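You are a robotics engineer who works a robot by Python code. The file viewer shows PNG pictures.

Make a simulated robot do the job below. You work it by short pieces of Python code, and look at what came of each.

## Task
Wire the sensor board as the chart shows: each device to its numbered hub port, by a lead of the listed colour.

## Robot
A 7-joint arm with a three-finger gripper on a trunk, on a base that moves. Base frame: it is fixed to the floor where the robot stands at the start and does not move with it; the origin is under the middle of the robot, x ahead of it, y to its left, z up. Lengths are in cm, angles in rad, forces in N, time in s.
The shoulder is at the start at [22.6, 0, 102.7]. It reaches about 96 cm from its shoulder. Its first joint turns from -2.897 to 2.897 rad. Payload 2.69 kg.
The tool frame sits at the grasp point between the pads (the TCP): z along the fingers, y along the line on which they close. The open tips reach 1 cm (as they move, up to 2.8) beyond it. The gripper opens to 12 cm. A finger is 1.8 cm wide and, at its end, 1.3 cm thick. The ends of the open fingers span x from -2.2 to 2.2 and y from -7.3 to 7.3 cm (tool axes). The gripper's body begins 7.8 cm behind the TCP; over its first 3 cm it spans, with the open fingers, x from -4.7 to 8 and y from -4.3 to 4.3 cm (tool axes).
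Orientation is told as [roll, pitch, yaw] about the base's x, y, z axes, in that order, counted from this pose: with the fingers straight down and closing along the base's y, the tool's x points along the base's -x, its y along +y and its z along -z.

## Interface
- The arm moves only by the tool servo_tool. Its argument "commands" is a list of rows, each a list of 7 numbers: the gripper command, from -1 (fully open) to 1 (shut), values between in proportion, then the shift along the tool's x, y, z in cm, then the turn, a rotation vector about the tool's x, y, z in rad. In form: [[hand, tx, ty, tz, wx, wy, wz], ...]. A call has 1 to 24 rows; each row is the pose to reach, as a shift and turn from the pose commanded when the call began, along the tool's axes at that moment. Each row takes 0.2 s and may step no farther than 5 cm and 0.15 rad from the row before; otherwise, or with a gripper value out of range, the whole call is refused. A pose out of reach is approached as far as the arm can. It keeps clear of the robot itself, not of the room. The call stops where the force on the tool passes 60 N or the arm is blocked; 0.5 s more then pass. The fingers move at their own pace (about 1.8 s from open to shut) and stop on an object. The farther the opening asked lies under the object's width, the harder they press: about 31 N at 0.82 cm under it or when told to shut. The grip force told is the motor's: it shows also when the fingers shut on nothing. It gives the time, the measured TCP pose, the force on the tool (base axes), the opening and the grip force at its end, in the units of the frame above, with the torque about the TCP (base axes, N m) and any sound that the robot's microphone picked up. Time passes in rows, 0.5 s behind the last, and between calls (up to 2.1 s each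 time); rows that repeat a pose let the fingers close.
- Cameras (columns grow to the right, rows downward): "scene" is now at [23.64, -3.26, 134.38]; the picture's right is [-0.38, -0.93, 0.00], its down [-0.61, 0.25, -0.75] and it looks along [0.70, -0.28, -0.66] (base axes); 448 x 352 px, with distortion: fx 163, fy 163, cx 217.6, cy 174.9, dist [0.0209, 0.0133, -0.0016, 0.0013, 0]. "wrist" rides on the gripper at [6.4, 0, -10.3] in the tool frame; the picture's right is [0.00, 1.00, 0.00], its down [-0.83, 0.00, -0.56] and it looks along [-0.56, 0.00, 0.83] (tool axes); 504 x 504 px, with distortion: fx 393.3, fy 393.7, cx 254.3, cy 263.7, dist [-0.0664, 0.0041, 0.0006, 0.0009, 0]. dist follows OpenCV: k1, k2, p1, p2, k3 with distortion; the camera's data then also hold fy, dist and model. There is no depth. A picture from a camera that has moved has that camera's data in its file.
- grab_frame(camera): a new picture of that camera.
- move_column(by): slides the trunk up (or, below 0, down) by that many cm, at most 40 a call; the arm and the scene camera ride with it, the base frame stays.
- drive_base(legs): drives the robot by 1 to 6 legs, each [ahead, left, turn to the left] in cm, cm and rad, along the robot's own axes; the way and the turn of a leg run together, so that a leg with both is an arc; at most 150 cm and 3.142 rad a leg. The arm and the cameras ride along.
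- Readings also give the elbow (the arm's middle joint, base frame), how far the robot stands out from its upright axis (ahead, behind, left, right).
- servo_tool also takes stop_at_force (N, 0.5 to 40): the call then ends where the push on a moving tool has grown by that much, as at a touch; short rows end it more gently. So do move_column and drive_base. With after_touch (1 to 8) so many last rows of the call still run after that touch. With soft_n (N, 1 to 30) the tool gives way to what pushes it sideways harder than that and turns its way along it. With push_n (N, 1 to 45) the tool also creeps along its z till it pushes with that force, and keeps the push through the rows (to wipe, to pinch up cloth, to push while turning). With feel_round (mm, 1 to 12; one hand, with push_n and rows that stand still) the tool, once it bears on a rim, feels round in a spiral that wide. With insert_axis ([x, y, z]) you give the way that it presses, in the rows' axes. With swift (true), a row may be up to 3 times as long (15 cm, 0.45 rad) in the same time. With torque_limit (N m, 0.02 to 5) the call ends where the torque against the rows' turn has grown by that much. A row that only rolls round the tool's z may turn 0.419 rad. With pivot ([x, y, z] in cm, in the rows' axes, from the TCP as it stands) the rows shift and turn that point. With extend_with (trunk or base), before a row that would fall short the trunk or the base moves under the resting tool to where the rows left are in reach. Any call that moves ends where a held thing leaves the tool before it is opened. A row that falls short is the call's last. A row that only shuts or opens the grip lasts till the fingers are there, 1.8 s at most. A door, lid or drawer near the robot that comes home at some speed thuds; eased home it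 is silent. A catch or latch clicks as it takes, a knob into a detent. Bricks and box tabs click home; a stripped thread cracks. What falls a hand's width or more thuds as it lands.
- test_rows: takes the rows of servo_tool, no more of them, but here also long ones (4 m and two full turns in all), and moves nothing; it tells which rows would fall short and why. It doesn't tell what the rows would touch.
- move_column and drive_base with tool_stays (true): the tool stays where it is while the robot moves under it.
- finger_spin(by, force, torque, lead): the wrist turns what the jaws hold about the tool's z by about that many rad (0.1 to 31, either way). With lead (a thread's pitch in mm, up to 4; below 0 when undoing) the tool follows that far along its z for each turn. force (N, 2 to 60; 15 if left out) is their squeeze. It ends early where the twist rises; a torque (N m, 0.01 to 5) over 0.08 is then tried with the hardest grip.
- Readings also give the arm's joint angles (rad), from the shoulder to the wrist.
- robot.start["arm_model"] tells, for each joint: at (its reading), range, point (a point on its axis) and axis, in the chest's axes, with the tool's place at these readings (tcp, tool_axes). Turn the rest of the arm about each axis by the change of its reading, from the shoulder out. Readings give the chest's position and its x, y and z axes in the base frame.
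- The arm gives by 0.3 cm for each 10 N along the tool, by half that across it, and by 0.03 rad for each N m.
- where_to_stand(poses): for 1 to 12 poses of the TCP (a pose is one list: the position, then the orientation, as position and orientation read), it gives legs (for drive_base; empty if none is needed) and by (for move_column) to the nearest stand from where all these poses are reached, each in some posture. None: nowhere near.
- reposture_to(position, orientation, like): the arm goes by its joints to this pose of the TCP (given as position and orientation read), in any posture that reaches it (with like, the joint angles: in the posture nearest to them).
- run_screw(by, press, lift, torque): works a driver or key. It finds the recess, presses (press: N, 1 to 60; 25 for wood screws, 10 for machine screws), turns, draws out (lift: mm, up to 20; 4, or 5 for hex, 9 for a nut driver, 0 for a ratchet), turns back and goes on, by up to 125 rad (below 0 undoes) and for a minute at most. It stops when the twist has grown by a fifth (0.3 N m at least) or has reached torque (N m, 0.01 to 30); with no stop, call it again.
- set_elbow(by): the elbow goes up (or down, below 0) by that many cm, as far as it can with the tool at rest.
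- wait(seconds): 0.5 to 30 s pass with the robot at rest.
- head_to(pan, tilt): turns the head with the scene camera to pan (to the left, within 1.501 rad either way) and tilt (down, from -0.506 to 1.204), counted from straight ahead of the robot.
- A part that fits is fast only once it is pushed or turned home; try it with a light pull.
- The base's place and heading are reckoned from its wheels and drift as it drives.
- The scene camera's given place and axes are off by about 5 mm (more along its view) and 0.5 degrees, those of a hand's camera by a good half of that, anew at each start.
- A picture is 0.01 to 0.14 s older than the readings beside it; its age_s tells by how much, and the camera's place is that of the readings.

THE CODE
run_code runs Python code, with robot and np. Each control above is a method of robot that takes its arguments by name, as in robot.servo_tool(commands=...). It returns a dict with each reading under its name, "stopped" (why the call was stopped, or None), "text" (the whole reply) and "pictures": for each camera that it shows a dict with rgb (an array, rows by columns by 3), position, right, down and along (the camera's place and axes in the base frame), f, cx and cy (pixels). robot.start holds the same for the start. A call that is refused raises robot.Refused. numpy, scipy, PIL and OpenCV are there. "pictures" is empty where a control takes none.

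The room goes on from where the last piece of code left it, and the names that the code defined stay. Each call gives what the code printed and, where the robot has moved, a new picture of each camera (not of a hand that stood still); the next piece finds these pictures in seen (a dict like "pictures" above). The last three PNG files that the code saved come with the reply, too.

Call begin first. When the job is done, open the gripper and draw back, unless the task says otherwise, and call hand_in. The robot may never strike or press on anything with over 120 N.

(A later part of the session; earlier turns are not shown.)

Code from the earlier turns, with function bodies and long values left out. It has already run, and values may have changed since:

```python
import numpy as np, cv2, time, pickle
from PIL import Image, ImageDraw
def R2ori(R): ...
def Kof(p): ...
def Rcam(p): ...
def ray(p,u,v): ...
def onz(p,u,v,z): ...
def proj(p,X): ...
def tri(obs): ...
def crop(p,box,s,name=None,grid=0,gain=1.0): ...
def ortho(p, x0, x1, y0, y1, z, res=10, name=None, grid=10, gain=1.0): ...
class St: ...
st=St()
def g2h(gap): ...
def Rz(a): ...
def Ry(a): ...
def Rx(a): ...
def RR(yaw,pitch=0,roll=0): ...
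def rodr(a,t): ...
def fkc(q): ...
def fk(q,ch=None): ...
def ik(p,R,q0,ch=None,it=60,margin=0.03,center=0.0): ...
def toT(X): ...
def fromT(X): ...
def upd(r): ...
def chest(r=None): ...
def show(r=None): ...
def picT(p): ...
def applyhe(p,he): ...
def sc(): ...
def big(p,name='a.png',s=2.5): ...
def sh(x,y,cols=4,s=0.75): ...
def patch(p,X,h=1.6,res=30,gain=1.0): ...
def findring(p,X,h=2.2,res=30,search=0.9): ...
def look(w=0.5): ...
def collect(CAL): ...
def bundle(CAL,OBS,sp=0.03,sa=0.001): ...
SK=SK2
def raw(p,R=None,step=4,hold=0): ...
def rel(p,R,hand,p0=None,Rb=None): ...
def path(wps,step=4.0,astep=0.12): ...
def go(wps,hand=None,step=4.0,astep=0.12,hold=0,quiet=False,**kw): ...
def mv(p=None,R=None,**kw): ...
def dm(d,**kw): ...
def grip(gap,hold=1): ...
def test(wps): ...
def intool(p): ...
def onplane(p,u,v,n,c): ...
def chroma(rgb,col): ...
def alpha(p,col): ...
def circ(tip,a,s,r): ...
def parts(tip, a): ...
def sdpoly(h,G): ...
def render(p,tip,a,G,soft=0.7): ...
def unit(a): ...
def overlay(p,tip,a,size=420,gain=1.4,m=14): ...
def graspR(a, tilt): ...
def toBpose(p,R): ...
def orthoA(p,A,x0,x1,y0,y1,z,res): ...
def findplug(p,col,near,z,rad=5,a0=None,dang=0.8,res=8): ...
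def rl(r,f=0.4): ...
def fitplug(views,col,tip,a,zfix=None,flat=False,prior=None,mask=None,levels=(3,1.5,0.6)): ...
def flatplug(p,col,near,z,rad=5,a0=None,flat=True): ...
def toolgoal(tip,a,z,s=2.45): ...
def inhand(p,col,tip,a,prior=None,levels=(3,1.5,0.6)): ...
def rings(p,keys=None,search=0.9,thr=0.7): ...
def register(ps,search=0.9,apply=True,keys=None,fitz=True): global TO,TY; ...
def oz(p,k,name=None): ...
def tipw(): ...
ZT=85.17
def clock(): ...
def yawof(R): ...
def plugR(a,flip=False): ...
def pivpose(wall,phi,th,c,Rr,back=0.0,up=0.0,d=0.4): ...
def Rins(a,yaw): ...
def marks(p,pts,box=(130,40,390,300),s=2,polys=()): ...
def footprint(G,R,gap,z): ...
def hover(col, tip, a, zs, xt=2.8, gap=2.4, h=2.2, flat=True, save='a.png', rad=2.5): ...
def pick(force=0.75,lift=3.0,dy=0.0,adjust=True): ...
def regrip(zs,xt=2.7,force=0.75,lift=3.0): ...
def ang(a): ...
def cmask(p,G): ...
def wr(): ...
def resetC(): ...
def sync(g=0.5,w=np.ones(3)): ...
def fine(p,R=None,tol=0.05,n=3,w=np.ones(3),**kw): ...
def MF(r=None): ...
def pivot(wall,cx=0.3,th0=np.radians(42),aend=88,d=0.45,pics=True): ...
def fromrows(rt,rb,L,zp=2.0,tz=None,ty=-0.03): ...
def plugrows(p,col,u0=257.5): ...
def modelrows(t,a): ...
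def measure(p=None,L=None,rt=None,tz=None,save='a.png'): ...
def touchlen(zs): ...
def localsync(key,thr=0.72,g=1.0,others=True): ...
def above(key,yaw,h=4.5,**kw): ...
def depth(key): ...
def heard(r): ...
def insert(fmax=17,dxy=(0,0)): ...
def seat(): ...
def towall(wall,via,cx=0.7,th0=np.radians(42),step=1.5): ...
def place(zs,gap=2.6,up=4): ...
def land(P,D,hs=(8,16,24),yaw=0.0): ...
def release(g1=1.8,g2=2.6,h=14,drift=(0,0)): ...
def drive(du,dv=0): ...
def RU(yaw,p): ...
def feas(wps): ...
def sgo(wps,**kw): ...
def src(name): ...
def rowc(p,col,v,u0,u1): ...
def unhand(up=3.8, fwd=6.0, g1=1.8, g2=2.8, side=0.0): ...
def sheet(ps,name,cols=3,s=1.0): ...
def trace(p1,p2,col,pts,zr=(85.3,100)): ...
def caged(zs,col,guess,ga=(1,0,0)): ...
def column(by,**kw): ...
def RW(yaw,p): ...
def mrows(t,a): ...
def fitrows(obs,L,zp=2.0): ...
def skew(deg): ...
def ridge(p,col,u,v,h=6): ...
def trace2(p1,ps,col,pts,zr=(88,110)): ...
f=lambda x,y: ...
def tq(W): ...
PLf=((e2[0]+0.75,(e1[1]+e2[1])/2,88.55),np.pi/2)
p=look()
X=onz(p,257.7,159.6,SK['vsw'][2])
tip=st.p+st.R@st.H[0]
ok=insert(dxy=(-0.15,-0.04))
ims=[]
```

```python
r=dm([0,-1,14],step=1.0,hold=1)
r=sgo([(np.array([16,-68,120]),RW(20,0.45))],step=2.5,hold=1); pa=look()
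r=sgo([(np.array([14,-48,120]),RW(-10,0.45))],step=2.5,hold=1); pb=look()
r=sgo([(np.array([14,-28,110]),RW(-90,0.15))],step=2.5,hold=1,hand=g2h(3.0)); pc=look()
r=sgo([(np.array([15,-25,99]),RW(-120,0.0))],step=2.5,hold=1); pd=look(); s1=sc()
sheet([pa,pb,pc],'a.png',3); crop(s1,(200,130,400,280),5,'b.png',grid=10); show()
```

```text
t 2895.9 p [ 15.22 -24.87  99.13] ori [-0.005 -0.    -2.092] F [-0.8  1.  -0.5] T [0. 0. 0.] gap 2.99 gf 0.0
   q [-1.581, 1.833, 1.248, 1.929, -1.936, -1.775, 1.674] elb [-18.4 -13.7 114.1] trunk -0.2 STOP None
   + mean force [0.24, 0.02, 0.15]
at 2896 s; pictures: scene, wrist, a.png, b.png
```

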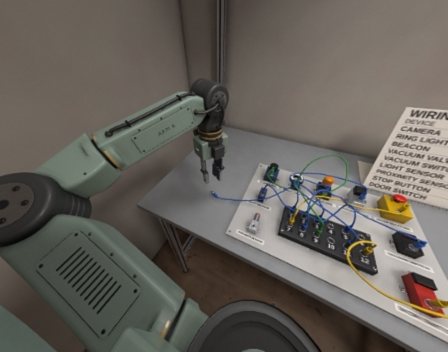

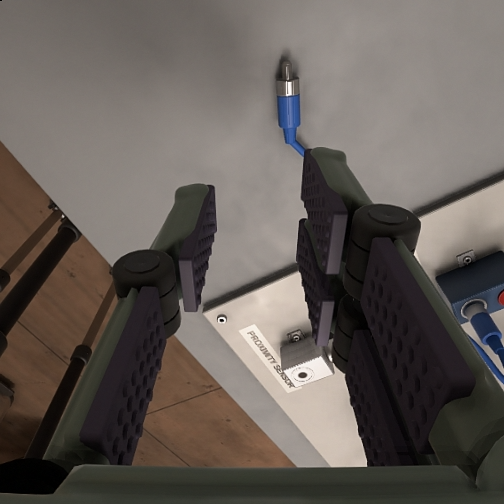

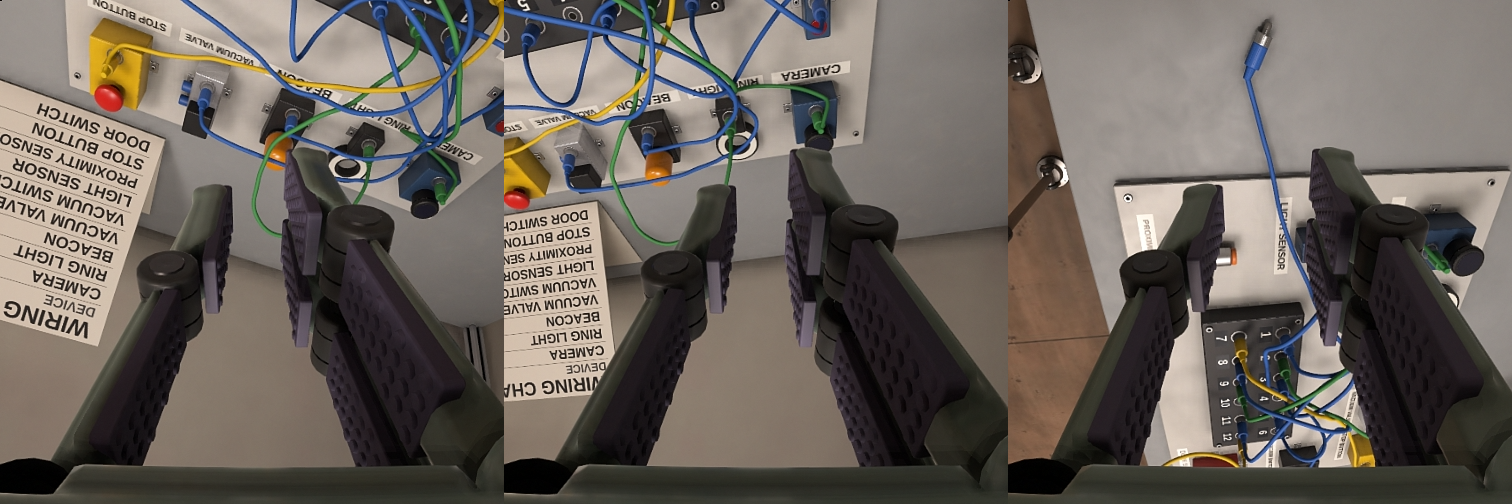

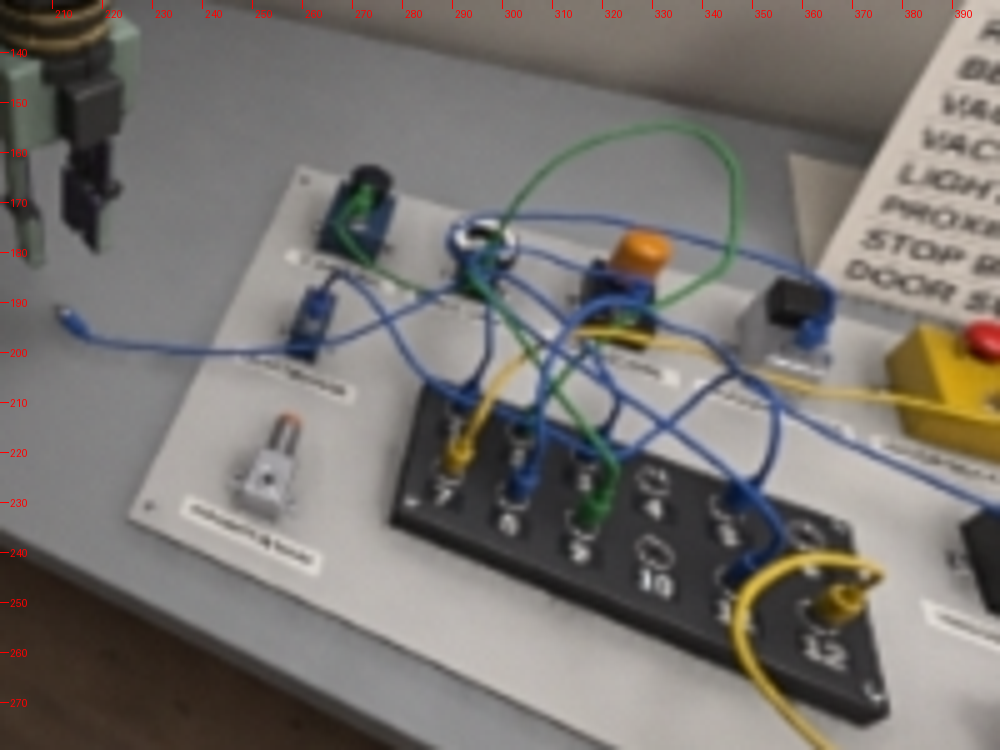

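```python
t,a,e,s=flatplug(pd,'b',onz(pd,289,105,85.8)[:2],85.8,rad=3,a0=unit([0.5,0.85,0])); print(t,a,e,s)
print(hover('b',t,a,ZT,xt=3.1,gap=2.5))
col,tip,a,zs,xt,gap=st.plug
skew(12); print(st.plug); show()
```

```text
[ 18.35  -22.425  85.803] [0.393 0.92  0.002] 0.09040634510034226 0.7478836907280816
   plug [ 18.22 -22.43  85.81] [0.402 0.916 0.006] e 0.1 s 0.74
(array([ 18.22 , -22.427,  85.805]), array([0.402, 0.916, 0.006]))
('b', array([ 17.762, -22.28 ,  85.792]), array([0.203, 0.979, 0.   ]), 85.17, 3.1, 2.5)
t 2898.4 p [ 16.93 -25.19  90.04] ori [ 0.    -0.006 -1.975] F [-0.5  0.1  0.7] T [-0.02 -0.01 -0.01] gap 2.99 gf 0.0
   q [-1.548, 1.733, 1.421, 1.983, -1.784, -1.642, 1.531] elb [-17.1 -13.  110.5] trunk -0.2 STOP None
   + mean force [-0.04, -0.03, -0.01]
at 2898 s; pictures: scene, wrist, a.png, b.png
```

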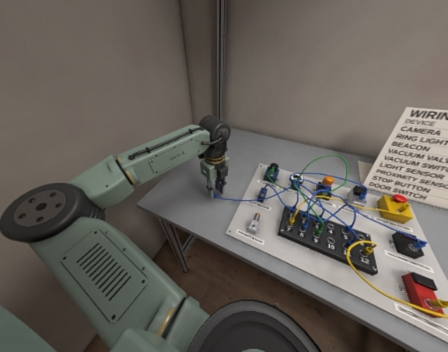

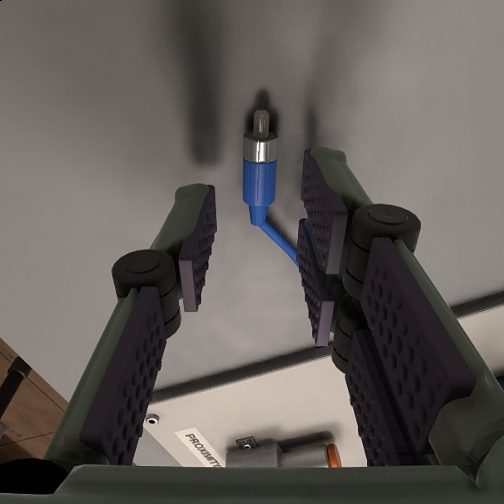

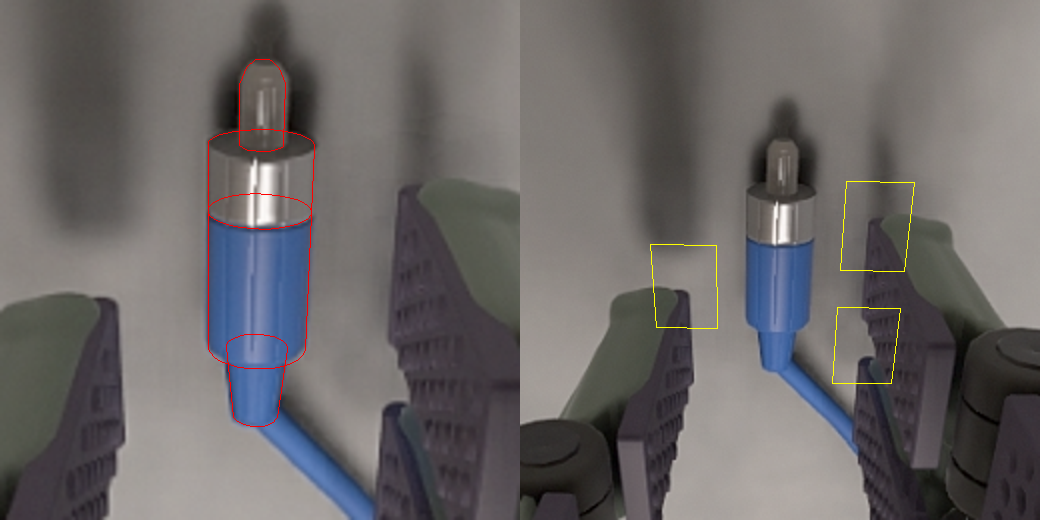

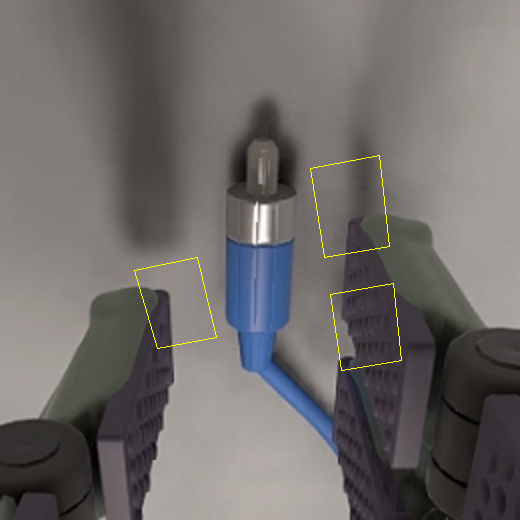

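```python
t,aa=pick(lift=2.0)
overlay(intool(st.pic),t,aa,450,1.5).save('b.png'); print(t,aa)
W=[(np.array([12.5,-26,90.5]),RW(-50,0)),(np.array([8,-28.5,91]),RW(5,0)),(np.array([5.5,-33,92.5]),RW(50,0)),(np.array([7,-37.5,95]),RR(np.radians(80),-0.25))]
ims=[]
for w in W:
    if not feas([w]): print('not feasible',w[0]); break
    r=sgo([w],step=0.5,stop_at_force=3.5,hold=1); print(r['ok'],MF().round(1)); s1=sc(); ims.append(crop(s1,(170,160,330,260),3.5))
    if not r['ok']: break
sheet(ims,'a.png',2); show()
```

```text
touch: tips over surface 0.32 stopped True
   caged [3.01 0.22 2.41] [ 0.99  0.12 -0.  ] 0.11
   gap 1.26 gf 15.9
   in hand [ 3.06 -0.24  2.4 ] [ 1.   -0.09 -0.01] 0.114 gap 1.26
[ 3.056 -0.245  2.403] [ 0.996 -0.089 -0.006]
True [-0.5 -0.   0.2]
True [-0.8 -0.6 -1.3]
True [-0.  -0.8 -1. ]
True [-0.  -0.3 -0.8]
t 2917.2 p [  6.86 -37.66  95.22] ori [ 0.002 -0.253  1.392] F [-0.  -0.3 -0.8] T [ 0.04  0.02 -0.05] gap 1.26 gf 15.9
   q [-1.539, 1.957, 1.182, 2.461, -1.93, -1.682, -2.36] elb [-17.3 -15.4 118.6] trunk -0.2 STOP None
   + ok True
at 2917 s; pictures: scene, wrist, b.png, a.png
```

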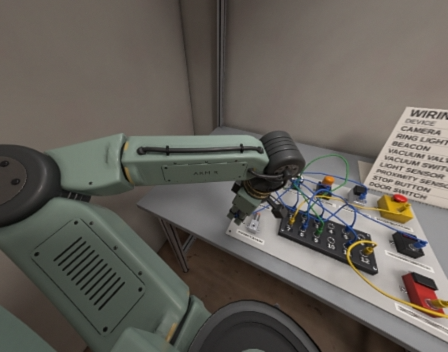

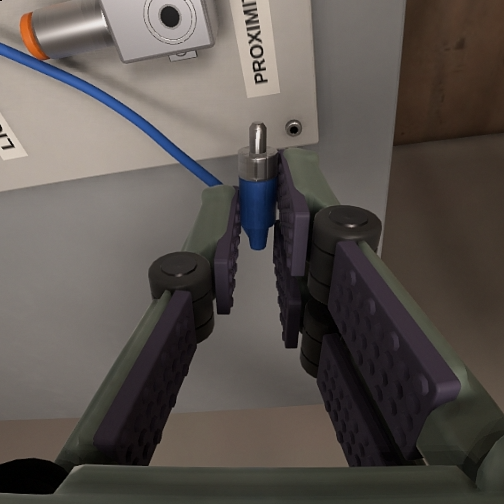

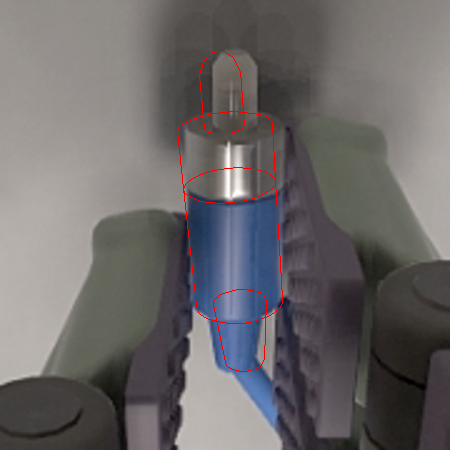

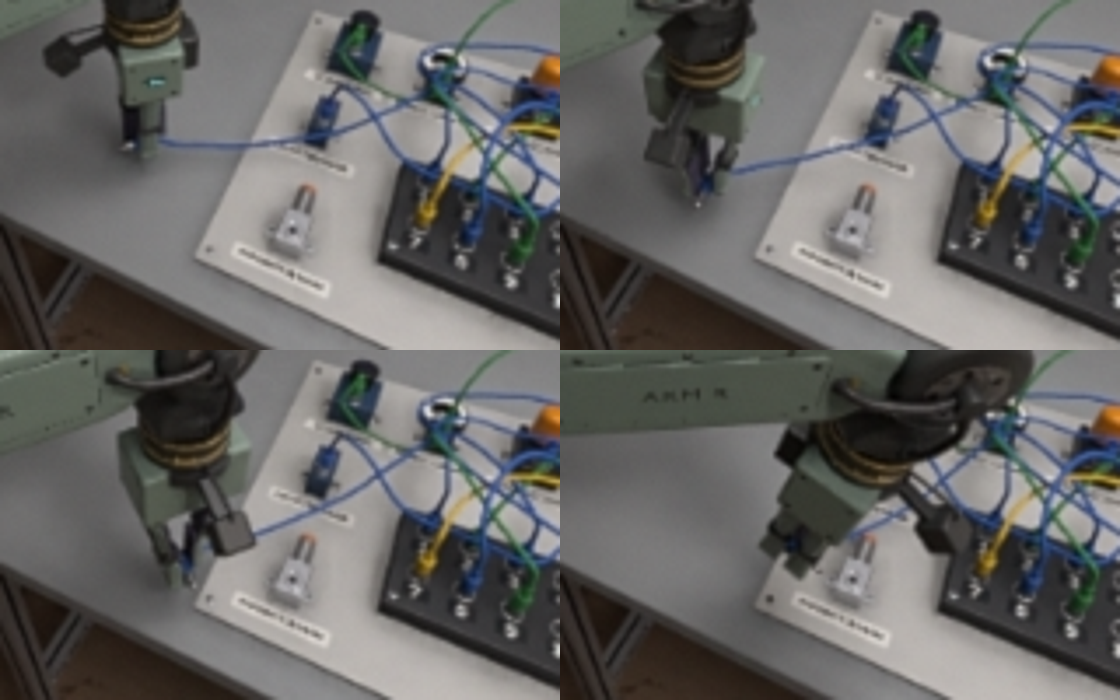

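```python
st.H=(np.array([3.13,0,2.08]),unit([1,0,-0.02]))
V=[(np.array([8.5,-38.5,96]),RR(np.pi/2,-0.55))]; print(tq(V))
r=towall(PLf,V,step=0.6)
p=look(); show()
crop(p,(100,0,400,260),3.3,'a.png',grid=10)
```

```text
every row is in reach
t 2922.1 p [  8.55 -40.4   94.01] ori [ 0.006 -0.738  1.562] F [ 0.2  0.1 -0.3] T [-0.    0.02  0.01] gap 1.26 gf 16.7
   q [-1.037, 2.131, 1.496, 2.438, -1.836, -1.916, -2.901] elb [ -2.9 -23.6 123.1] trunk -0.2 STOP None
   + mean force [0.11, -0.06, -0.4]
at 2922 s; pictures: scene, wrist, a.png
```

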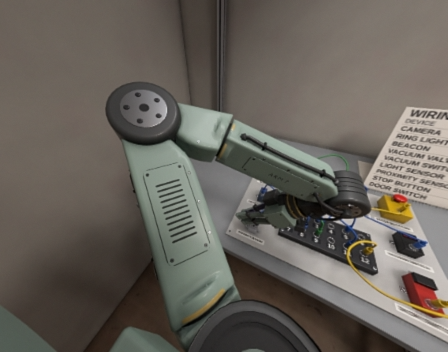

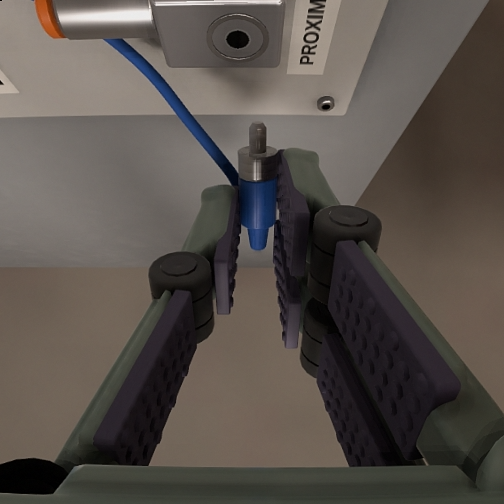

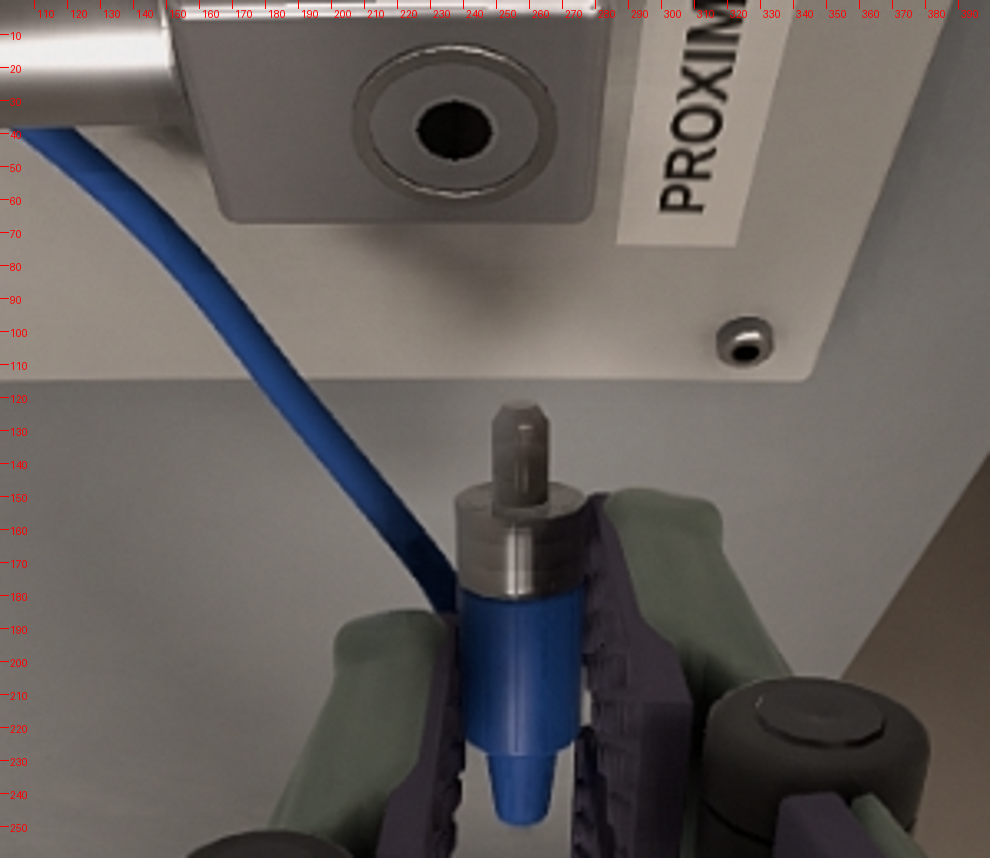

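```python
e1,e2=onz(p,166,66.7,88.55),onz(p,279,66.7,88.55); print(e1,e2)
PLf=((e2[0]+0.7,(e1[1]+e2[1])/2,88.55),np.pi/2); print(PLf)
st.H=(np.array([3.15,0,2.08]),unit([1,0,-0.02]))
seq=pivot(PLf,aend=80)
if seq is not None:
    st.L-=0.12
    p=look()
    t,a=measure(p,save='b.png')
    crop(p,(232,150,286,240),9,'a.png',grid=5,gain=1.2)
show()
```

```text
[ 11.429 -41.656  88.55 ] [  7.885 -41.611  88.55 ]
((np.float64(8.585340238313583), np.float64(-41.63352293198891), 88.55), 1.5707963267948966)
   piv 0.2 F [-0.5  6.8  1.4] gap 1.32
   piv 0.45 F [-0.6  3.5 -0.2] gap 1.28
   piv 0.72 F [-0.2  3.7  0.1] gap 1.28
   piv 1.0 F [-1.1  4.7  2.6] gap 1.28
   measure rows 195.9 168.1 uc 257.7 tip [ 0.82 -0.    4.38] ang 90.3 pivot x 0.83 gap 1.28
t 2934.0 p [  8.63 -40.7   94.54] ori [-0.004 -0.176  1.578] F [-0.8 -0.1 -0.4] T [ 0.01 -0.02  0.02] gap 1.28 gf 16.0
   q [-1.401, 1.855, 1.206, 2.395, -1.937, -1.747, -2.613] elb [-12.3 -15.1 115.6] trunk -0.2 STOP None
   + mean force [0.29, -0.04, -0.56]
at 2934 s; pictures: scene, wrist, b.png, a.png
```

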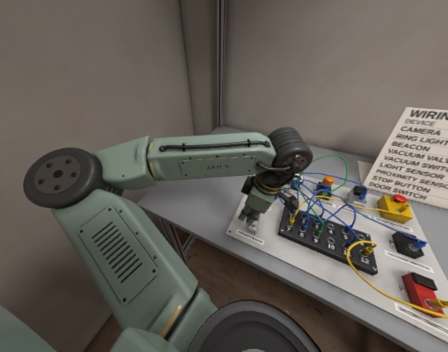

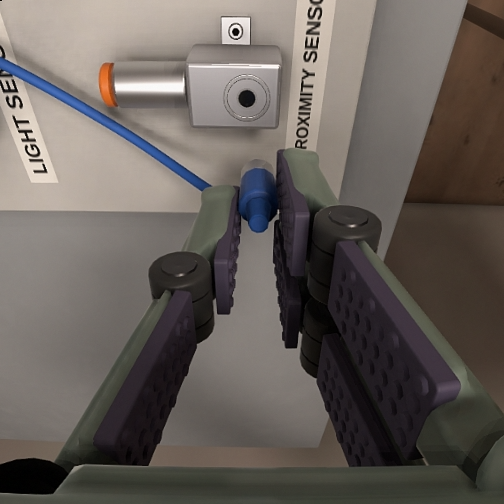

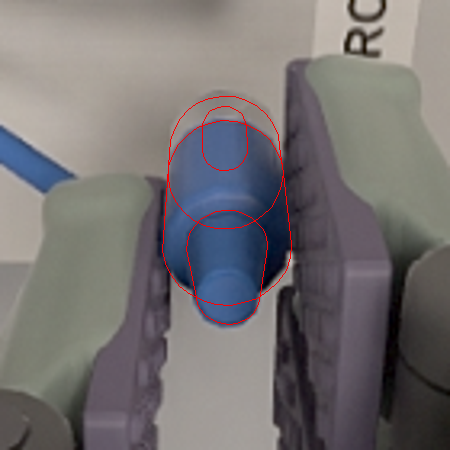

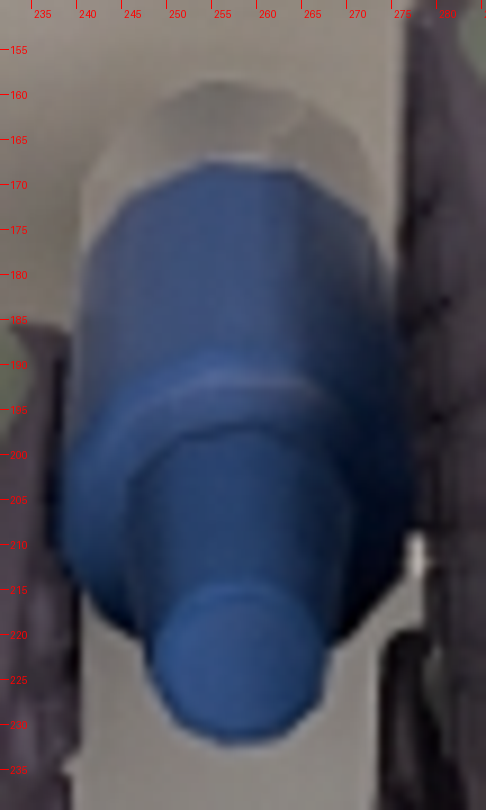

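```python
st.H=fitrows([158.5,167.3,np.nan,196.5,214,232],st.L)
t,a=st.H; Rg=Rins(a,np.radians(80)); G=SK['prox']-Rg@t; st.ins=('prox',G,Rg)
r=mv(G+[0,1.2,2.4],Rg,step=0.3,astep=0.06,stop_at_force=4,hold=2); localsync('prox'); s1=sc()
r=mv(G+[0,0,2.4],Rg,step=0.3,stop_at_force=4,hold=2); localsync('prox',g=0.6); s2=sc()
p=look()
sheet([crop(s1,(232,195,282,245),10,gain=1.2),crop(s2,(232,195,282,245),10,gain=1.2),overlay(intool(p),st.H[0],st.H[1],450,1.5)],'a.png',3); show()
```

```text
fitrows tip [ 0.87 -0.01  4.38] ang 89.4 pivot 0.85 res [ 0.4 -0.4 -0.2  0.3 -0. ]
   rings {'prox': np.float64(0.93)} off [-0.03  0.05  0.  ] corr [-0.01 -0.17 -0.05]
   rings {'prox': np.float64(0.79)} off [0.   0.06 0.  ] corr [-0.11  0.01  0.14]
t 2937.4 p [  9.12 -41.9   95.62] ori [ 0.001 -0.014  1.399] F [-0.2 -0.6 -0.2] T [-0.01 -0.03 -0.03] gap 1.28 gf 15.7
   q [-1.442, 1.813, 1.169, 2.353, -2.016, -1.681, -2.374] elb [-13.5 -14.2 114.2] trunk -0.2 STOP None
   + mean force [0.06, 0.45, 0.05]
at 2937 s; pictures: scene, wrist, a.png
```

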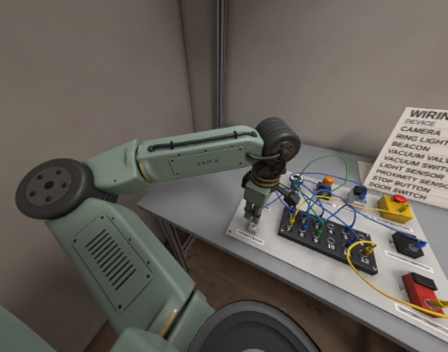

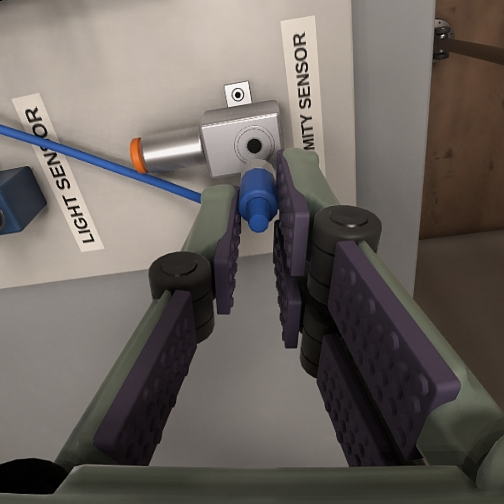

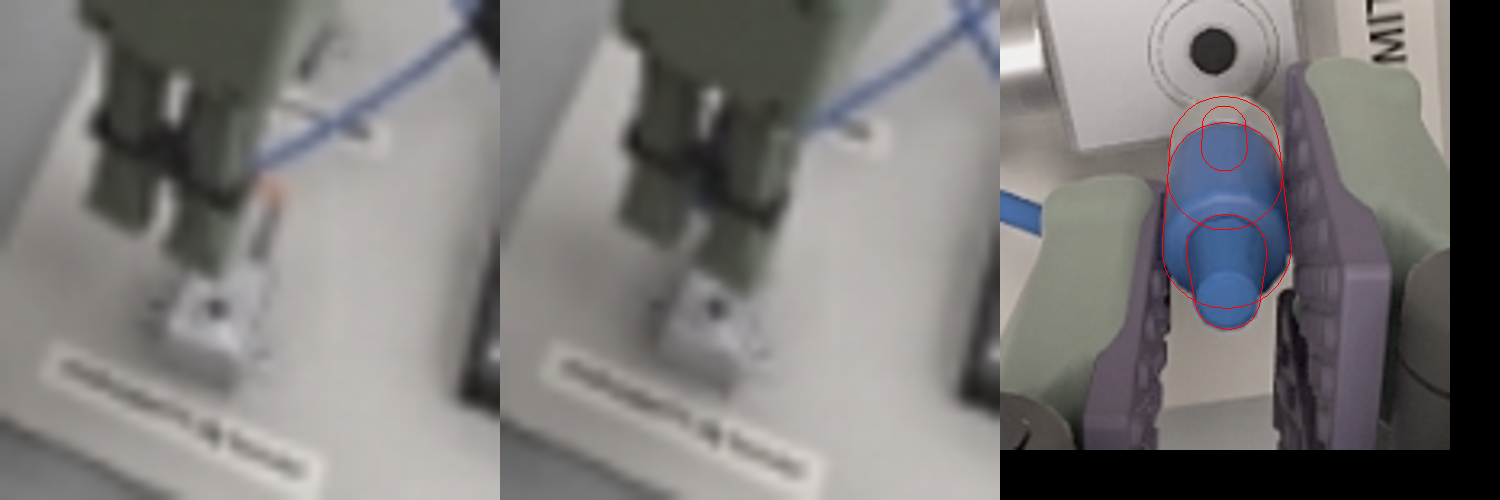

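```python
ok=insert(); print(ok)
if ok: print('seat',seat())
show()
```

```text
no ring seen
   SOUND heard snap
   depth,Fz,Fxy [(-0.11, -0.1, 0.6), (-0.03, 1.3, 2.1), (0.13, 2.5, 1.2), (0.12, 4.3, 3.2), (0.22, 6.5, 3.5), (0.33, 9.3, 1.1), (0.61, 8.1, 1.6), (0.86, 8.0, 3.6)] snap True
True
   pressed [-2.6  2.6 13.3] depth 0.81
   pulled [-1.3  0.7 -3. ] depth 0.81
seat True
t 2953.7 p [  9.09 -41.86  92.22] ori [-0.004 -0.009  1.399] F [-2.1  2.3 -0.7] T [ 0.09  0.08 -0.01] gap 1.28 gf 16.1
   q [-1.438, 1.77, 1.253, 2.391, -1.93, -1.641, -2.389] elb [-13.5 -14.  112.3] trunk -0.2 STOP None
   + ok True
at 2954 s; pictures: scene, wrist
```

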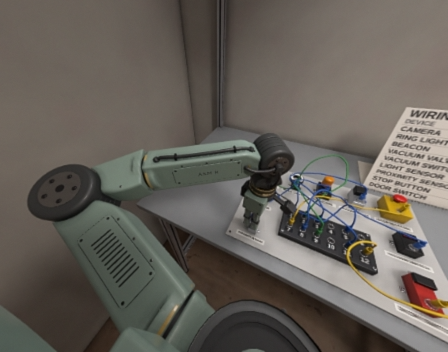

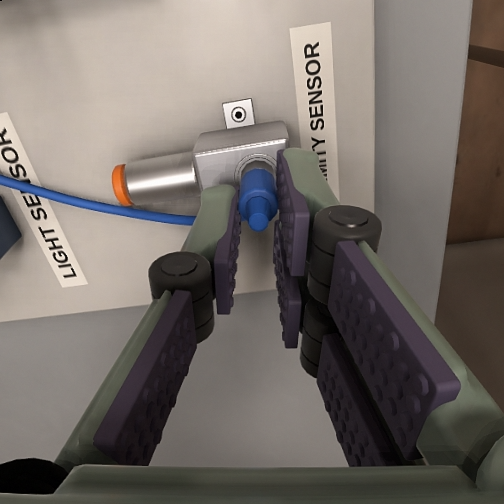

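```python
for i in range(4):
    r=dm([0,0,-0.12],step=0.08,hold=3); F=MF(); print(F.round(1))
    if F[2]>2: break
grip(1.8,hold=1); ims=[]
for i in range(2):
    r=dm([0,0,3],step=0.25,stop_at_force=3.5,hold=2); print(r['ok'],MF().round(1)); ims.append(wr())
    if not r['ok']: break
sheet(ims,'a.png',2); show()
```

```text
[-0.7  1.   2.9]
True [ 0.1 -0.2  0.5]
True [0.1 0.2 0.1]
t 2961.6 p [  9.16 -41.97  98.08] ori [-0.004 -0.007  1.398] F [0.2 0.6 0. ] T [-0.02 -0.02  0.05] gap 1.8 gf 0.0
   q [-1.438, 1.834, 1.11, 2.311, -2.072, -1.712, -2.363] elb [-13.9 -14.5 115. ] trunk -0.2 STOP None
   + mean force [0.17, 0.13, 0.09]
   + ok True
at 2962 s; pictures: scene, wrist, a.png
```

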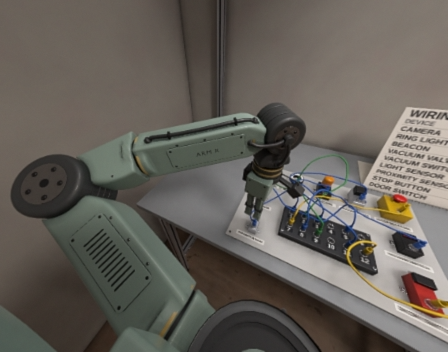

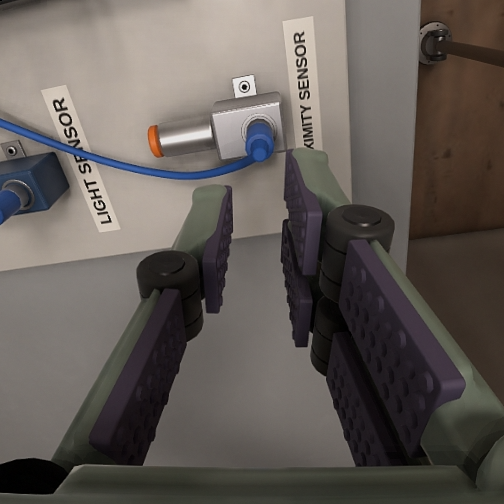

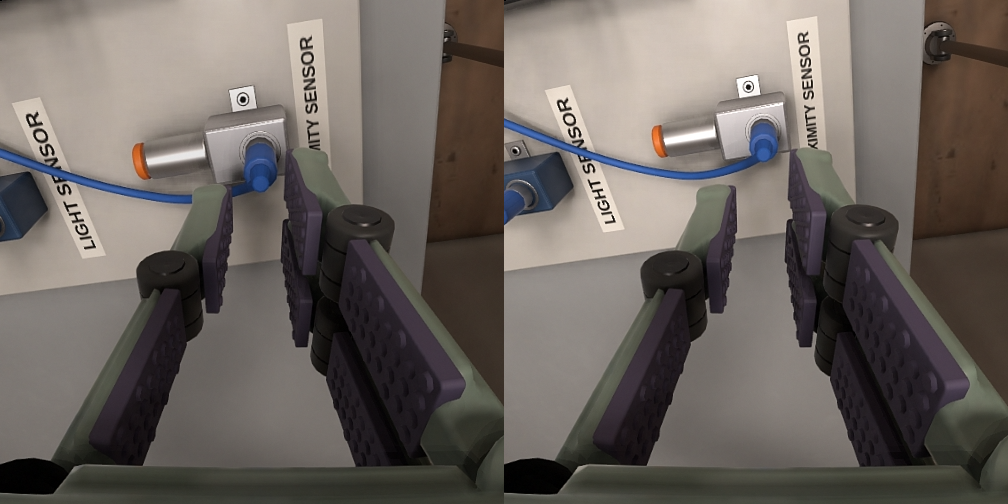

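```python
r=dm([0,0,10],step=1.0,hold=1)
r=sgo([(np.array([8,-44,110]),RW(0,0.15))],step=2.5,hold=8,hand=-1)
V1=[]
for P in ([6,-46,109],[6,-58,109],[7,-68,109],[7,-79,109]):
    w=(np.array(P,float),RW(0,0.1))
    if not feas([w]): print('skip',P); continue
    r=sgo([w],step=2.5,hold=1); V1.append(look())
sheet([crop(q,(0,0,504,400),1.5) for q in V1],'a.png',2); show()
```

```text
t 2975.8 p [  7.08 -79.04 109.08] ori [-0.003 -0.105  0.003] F [ 0.2 -0.1  0.7] T [ 0.03 -0.01  0.01] gap 11.96 gf 0.1
   q [-0.204, 2.051, 1.129, 1.843, -2.065, -1.836, -1.792] elb [ 10.2 -44.7 121.8] trunk -0.2 STOP None
   + mean force [-0.06, -0.29, -0.19]
at 2976 s; pictures: scene, wrist, a.png
```

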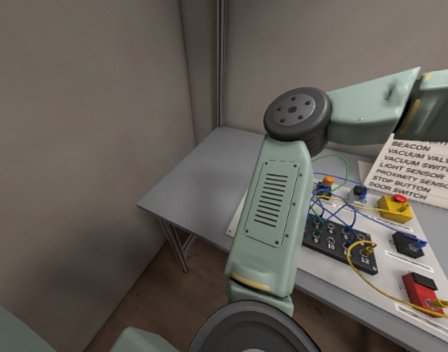

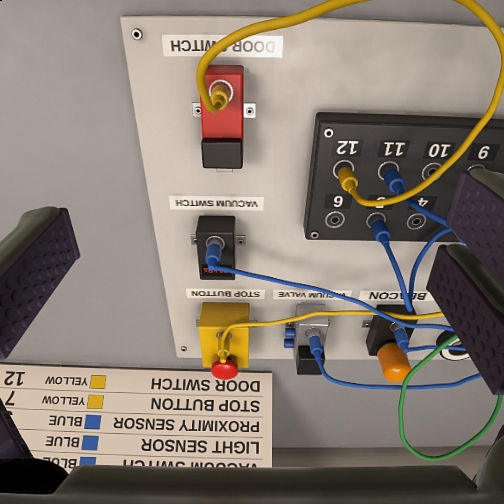

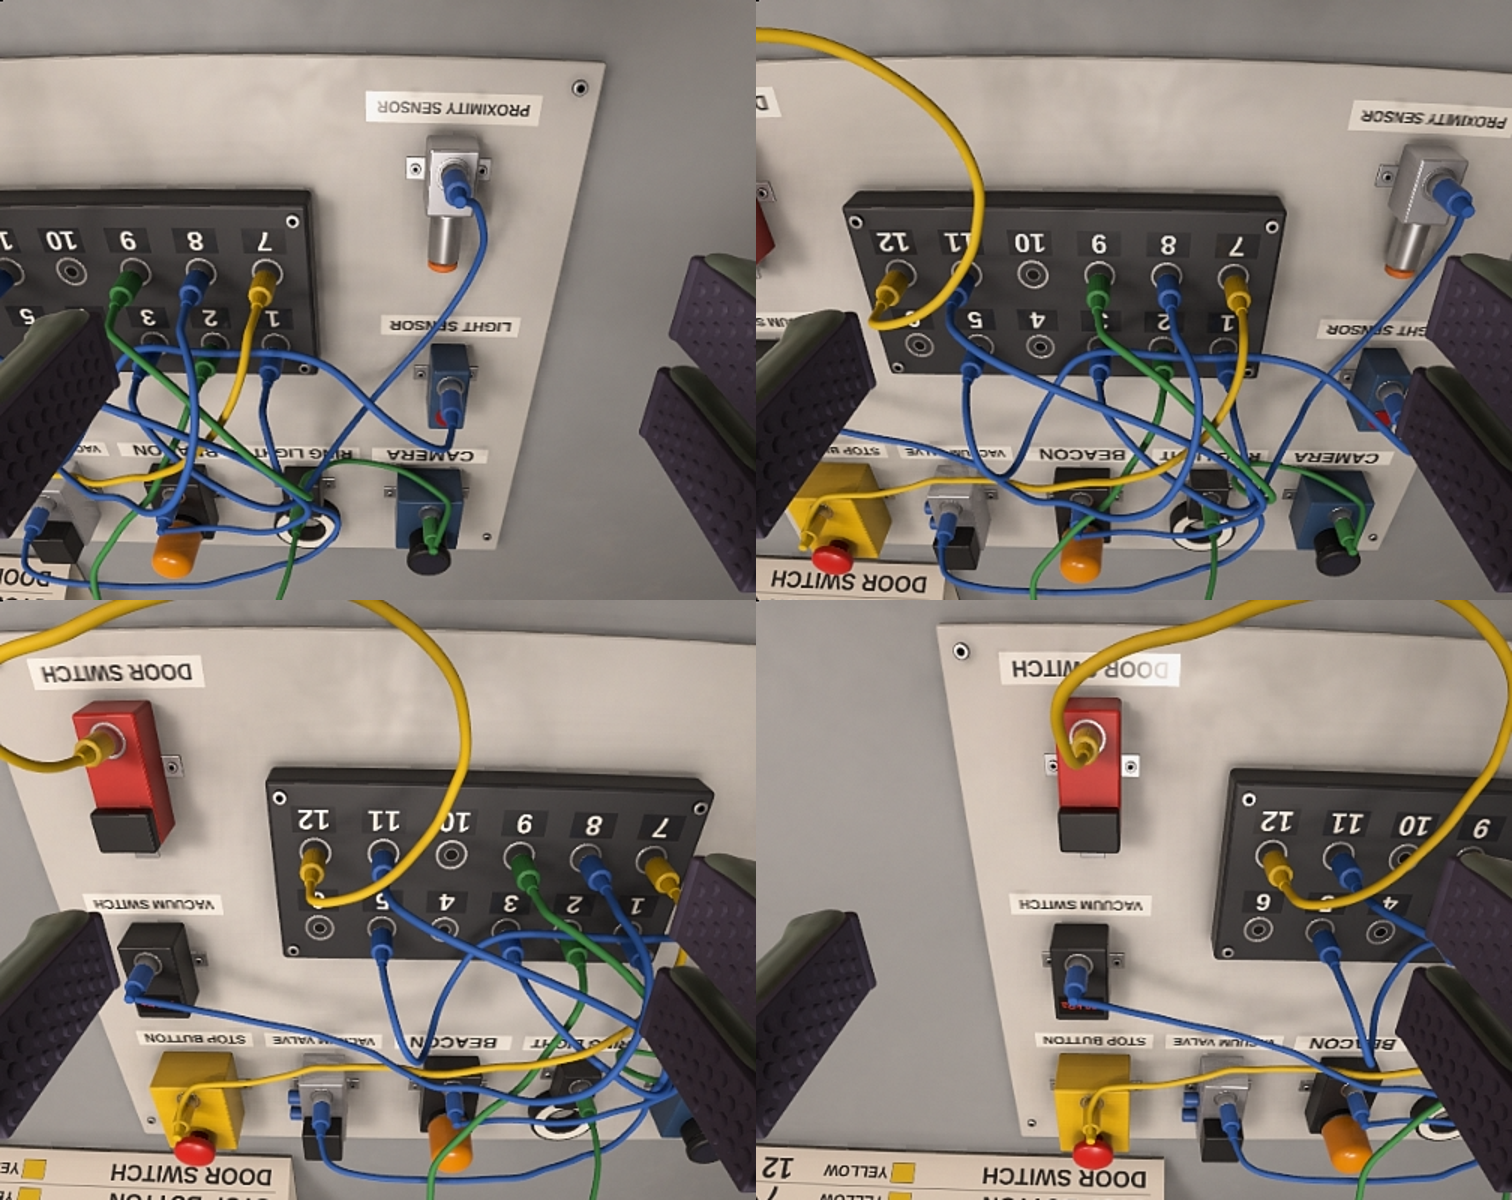

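```python
V2=[]
for P,R in (([20,-88,113],RW(0,0.55)),([19,-77,110],RW(0,0.05)),([19,-63,111],RW(0,0.05)),([19,-47,110],RW(0,0.05))):
    w=(np.array(P,float),R)
    if not feas([w]): print('skip',P); continue
    r=sgo([w],step=2.5,hold=1); V2.append(look())
Image.fromarray(V2[0]['rgb'][::-1,::-1].copy()).resize((900,900),Image.BICUBIC).save('c.png')
sheet([crop(q,(0,0,504,400),1.5) for q in V2[1:]],'a.png',2)
keys=['p1','p2','p3','p5','p7','p8','p9','p11','p12','camera','ring','beacon','valve','stop','light','vsw','prox','door']
best={'p1':V2[3],'p2':V2[2],'p3':V2[2],'p5':V1[2],'p7':V1[1],'p8':V1[1],'p9':V1[1],'p11':V1[2],'p12':V1[2],'camera':V2[3],'ring':V2[3],'beacon':V2[2],'valve':V2[1],'stop':V2[1],'light':V1[0],'vsw':V1[3],'prox':V1[1],'door':V1[2]}
ims=[]
for k in keys:
    im=overlay(best[k],SK[k]+[0,0,-0.9],np.array([0,0,-1.]),250,2.2); ImageDraw.Draw(im).text((4,4),k,fill=(255,255,0)); ims.append(im)
sheet(ims,'b.png',6); show()
```

```text
t 2984.8 p [ 18.81 -46.78 109.9 ] ori [-0.006 -0.052 -0.002] F [ 0.6 -0.1  0.4] T [-0.    0.02  0.03] gap 11.96 gf 0.0
   q [-1.075, 1.948, 1.03, 1.864, -2.082, -1.897, -0.974] elb [ -3.1 -20.7 118.9] trunk -0.2 STOP None
   + mean force [-0.21, -0.07, -0.11]
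at 2985 s; pictures: scene, wrist, c.png, a.png, b.png
```

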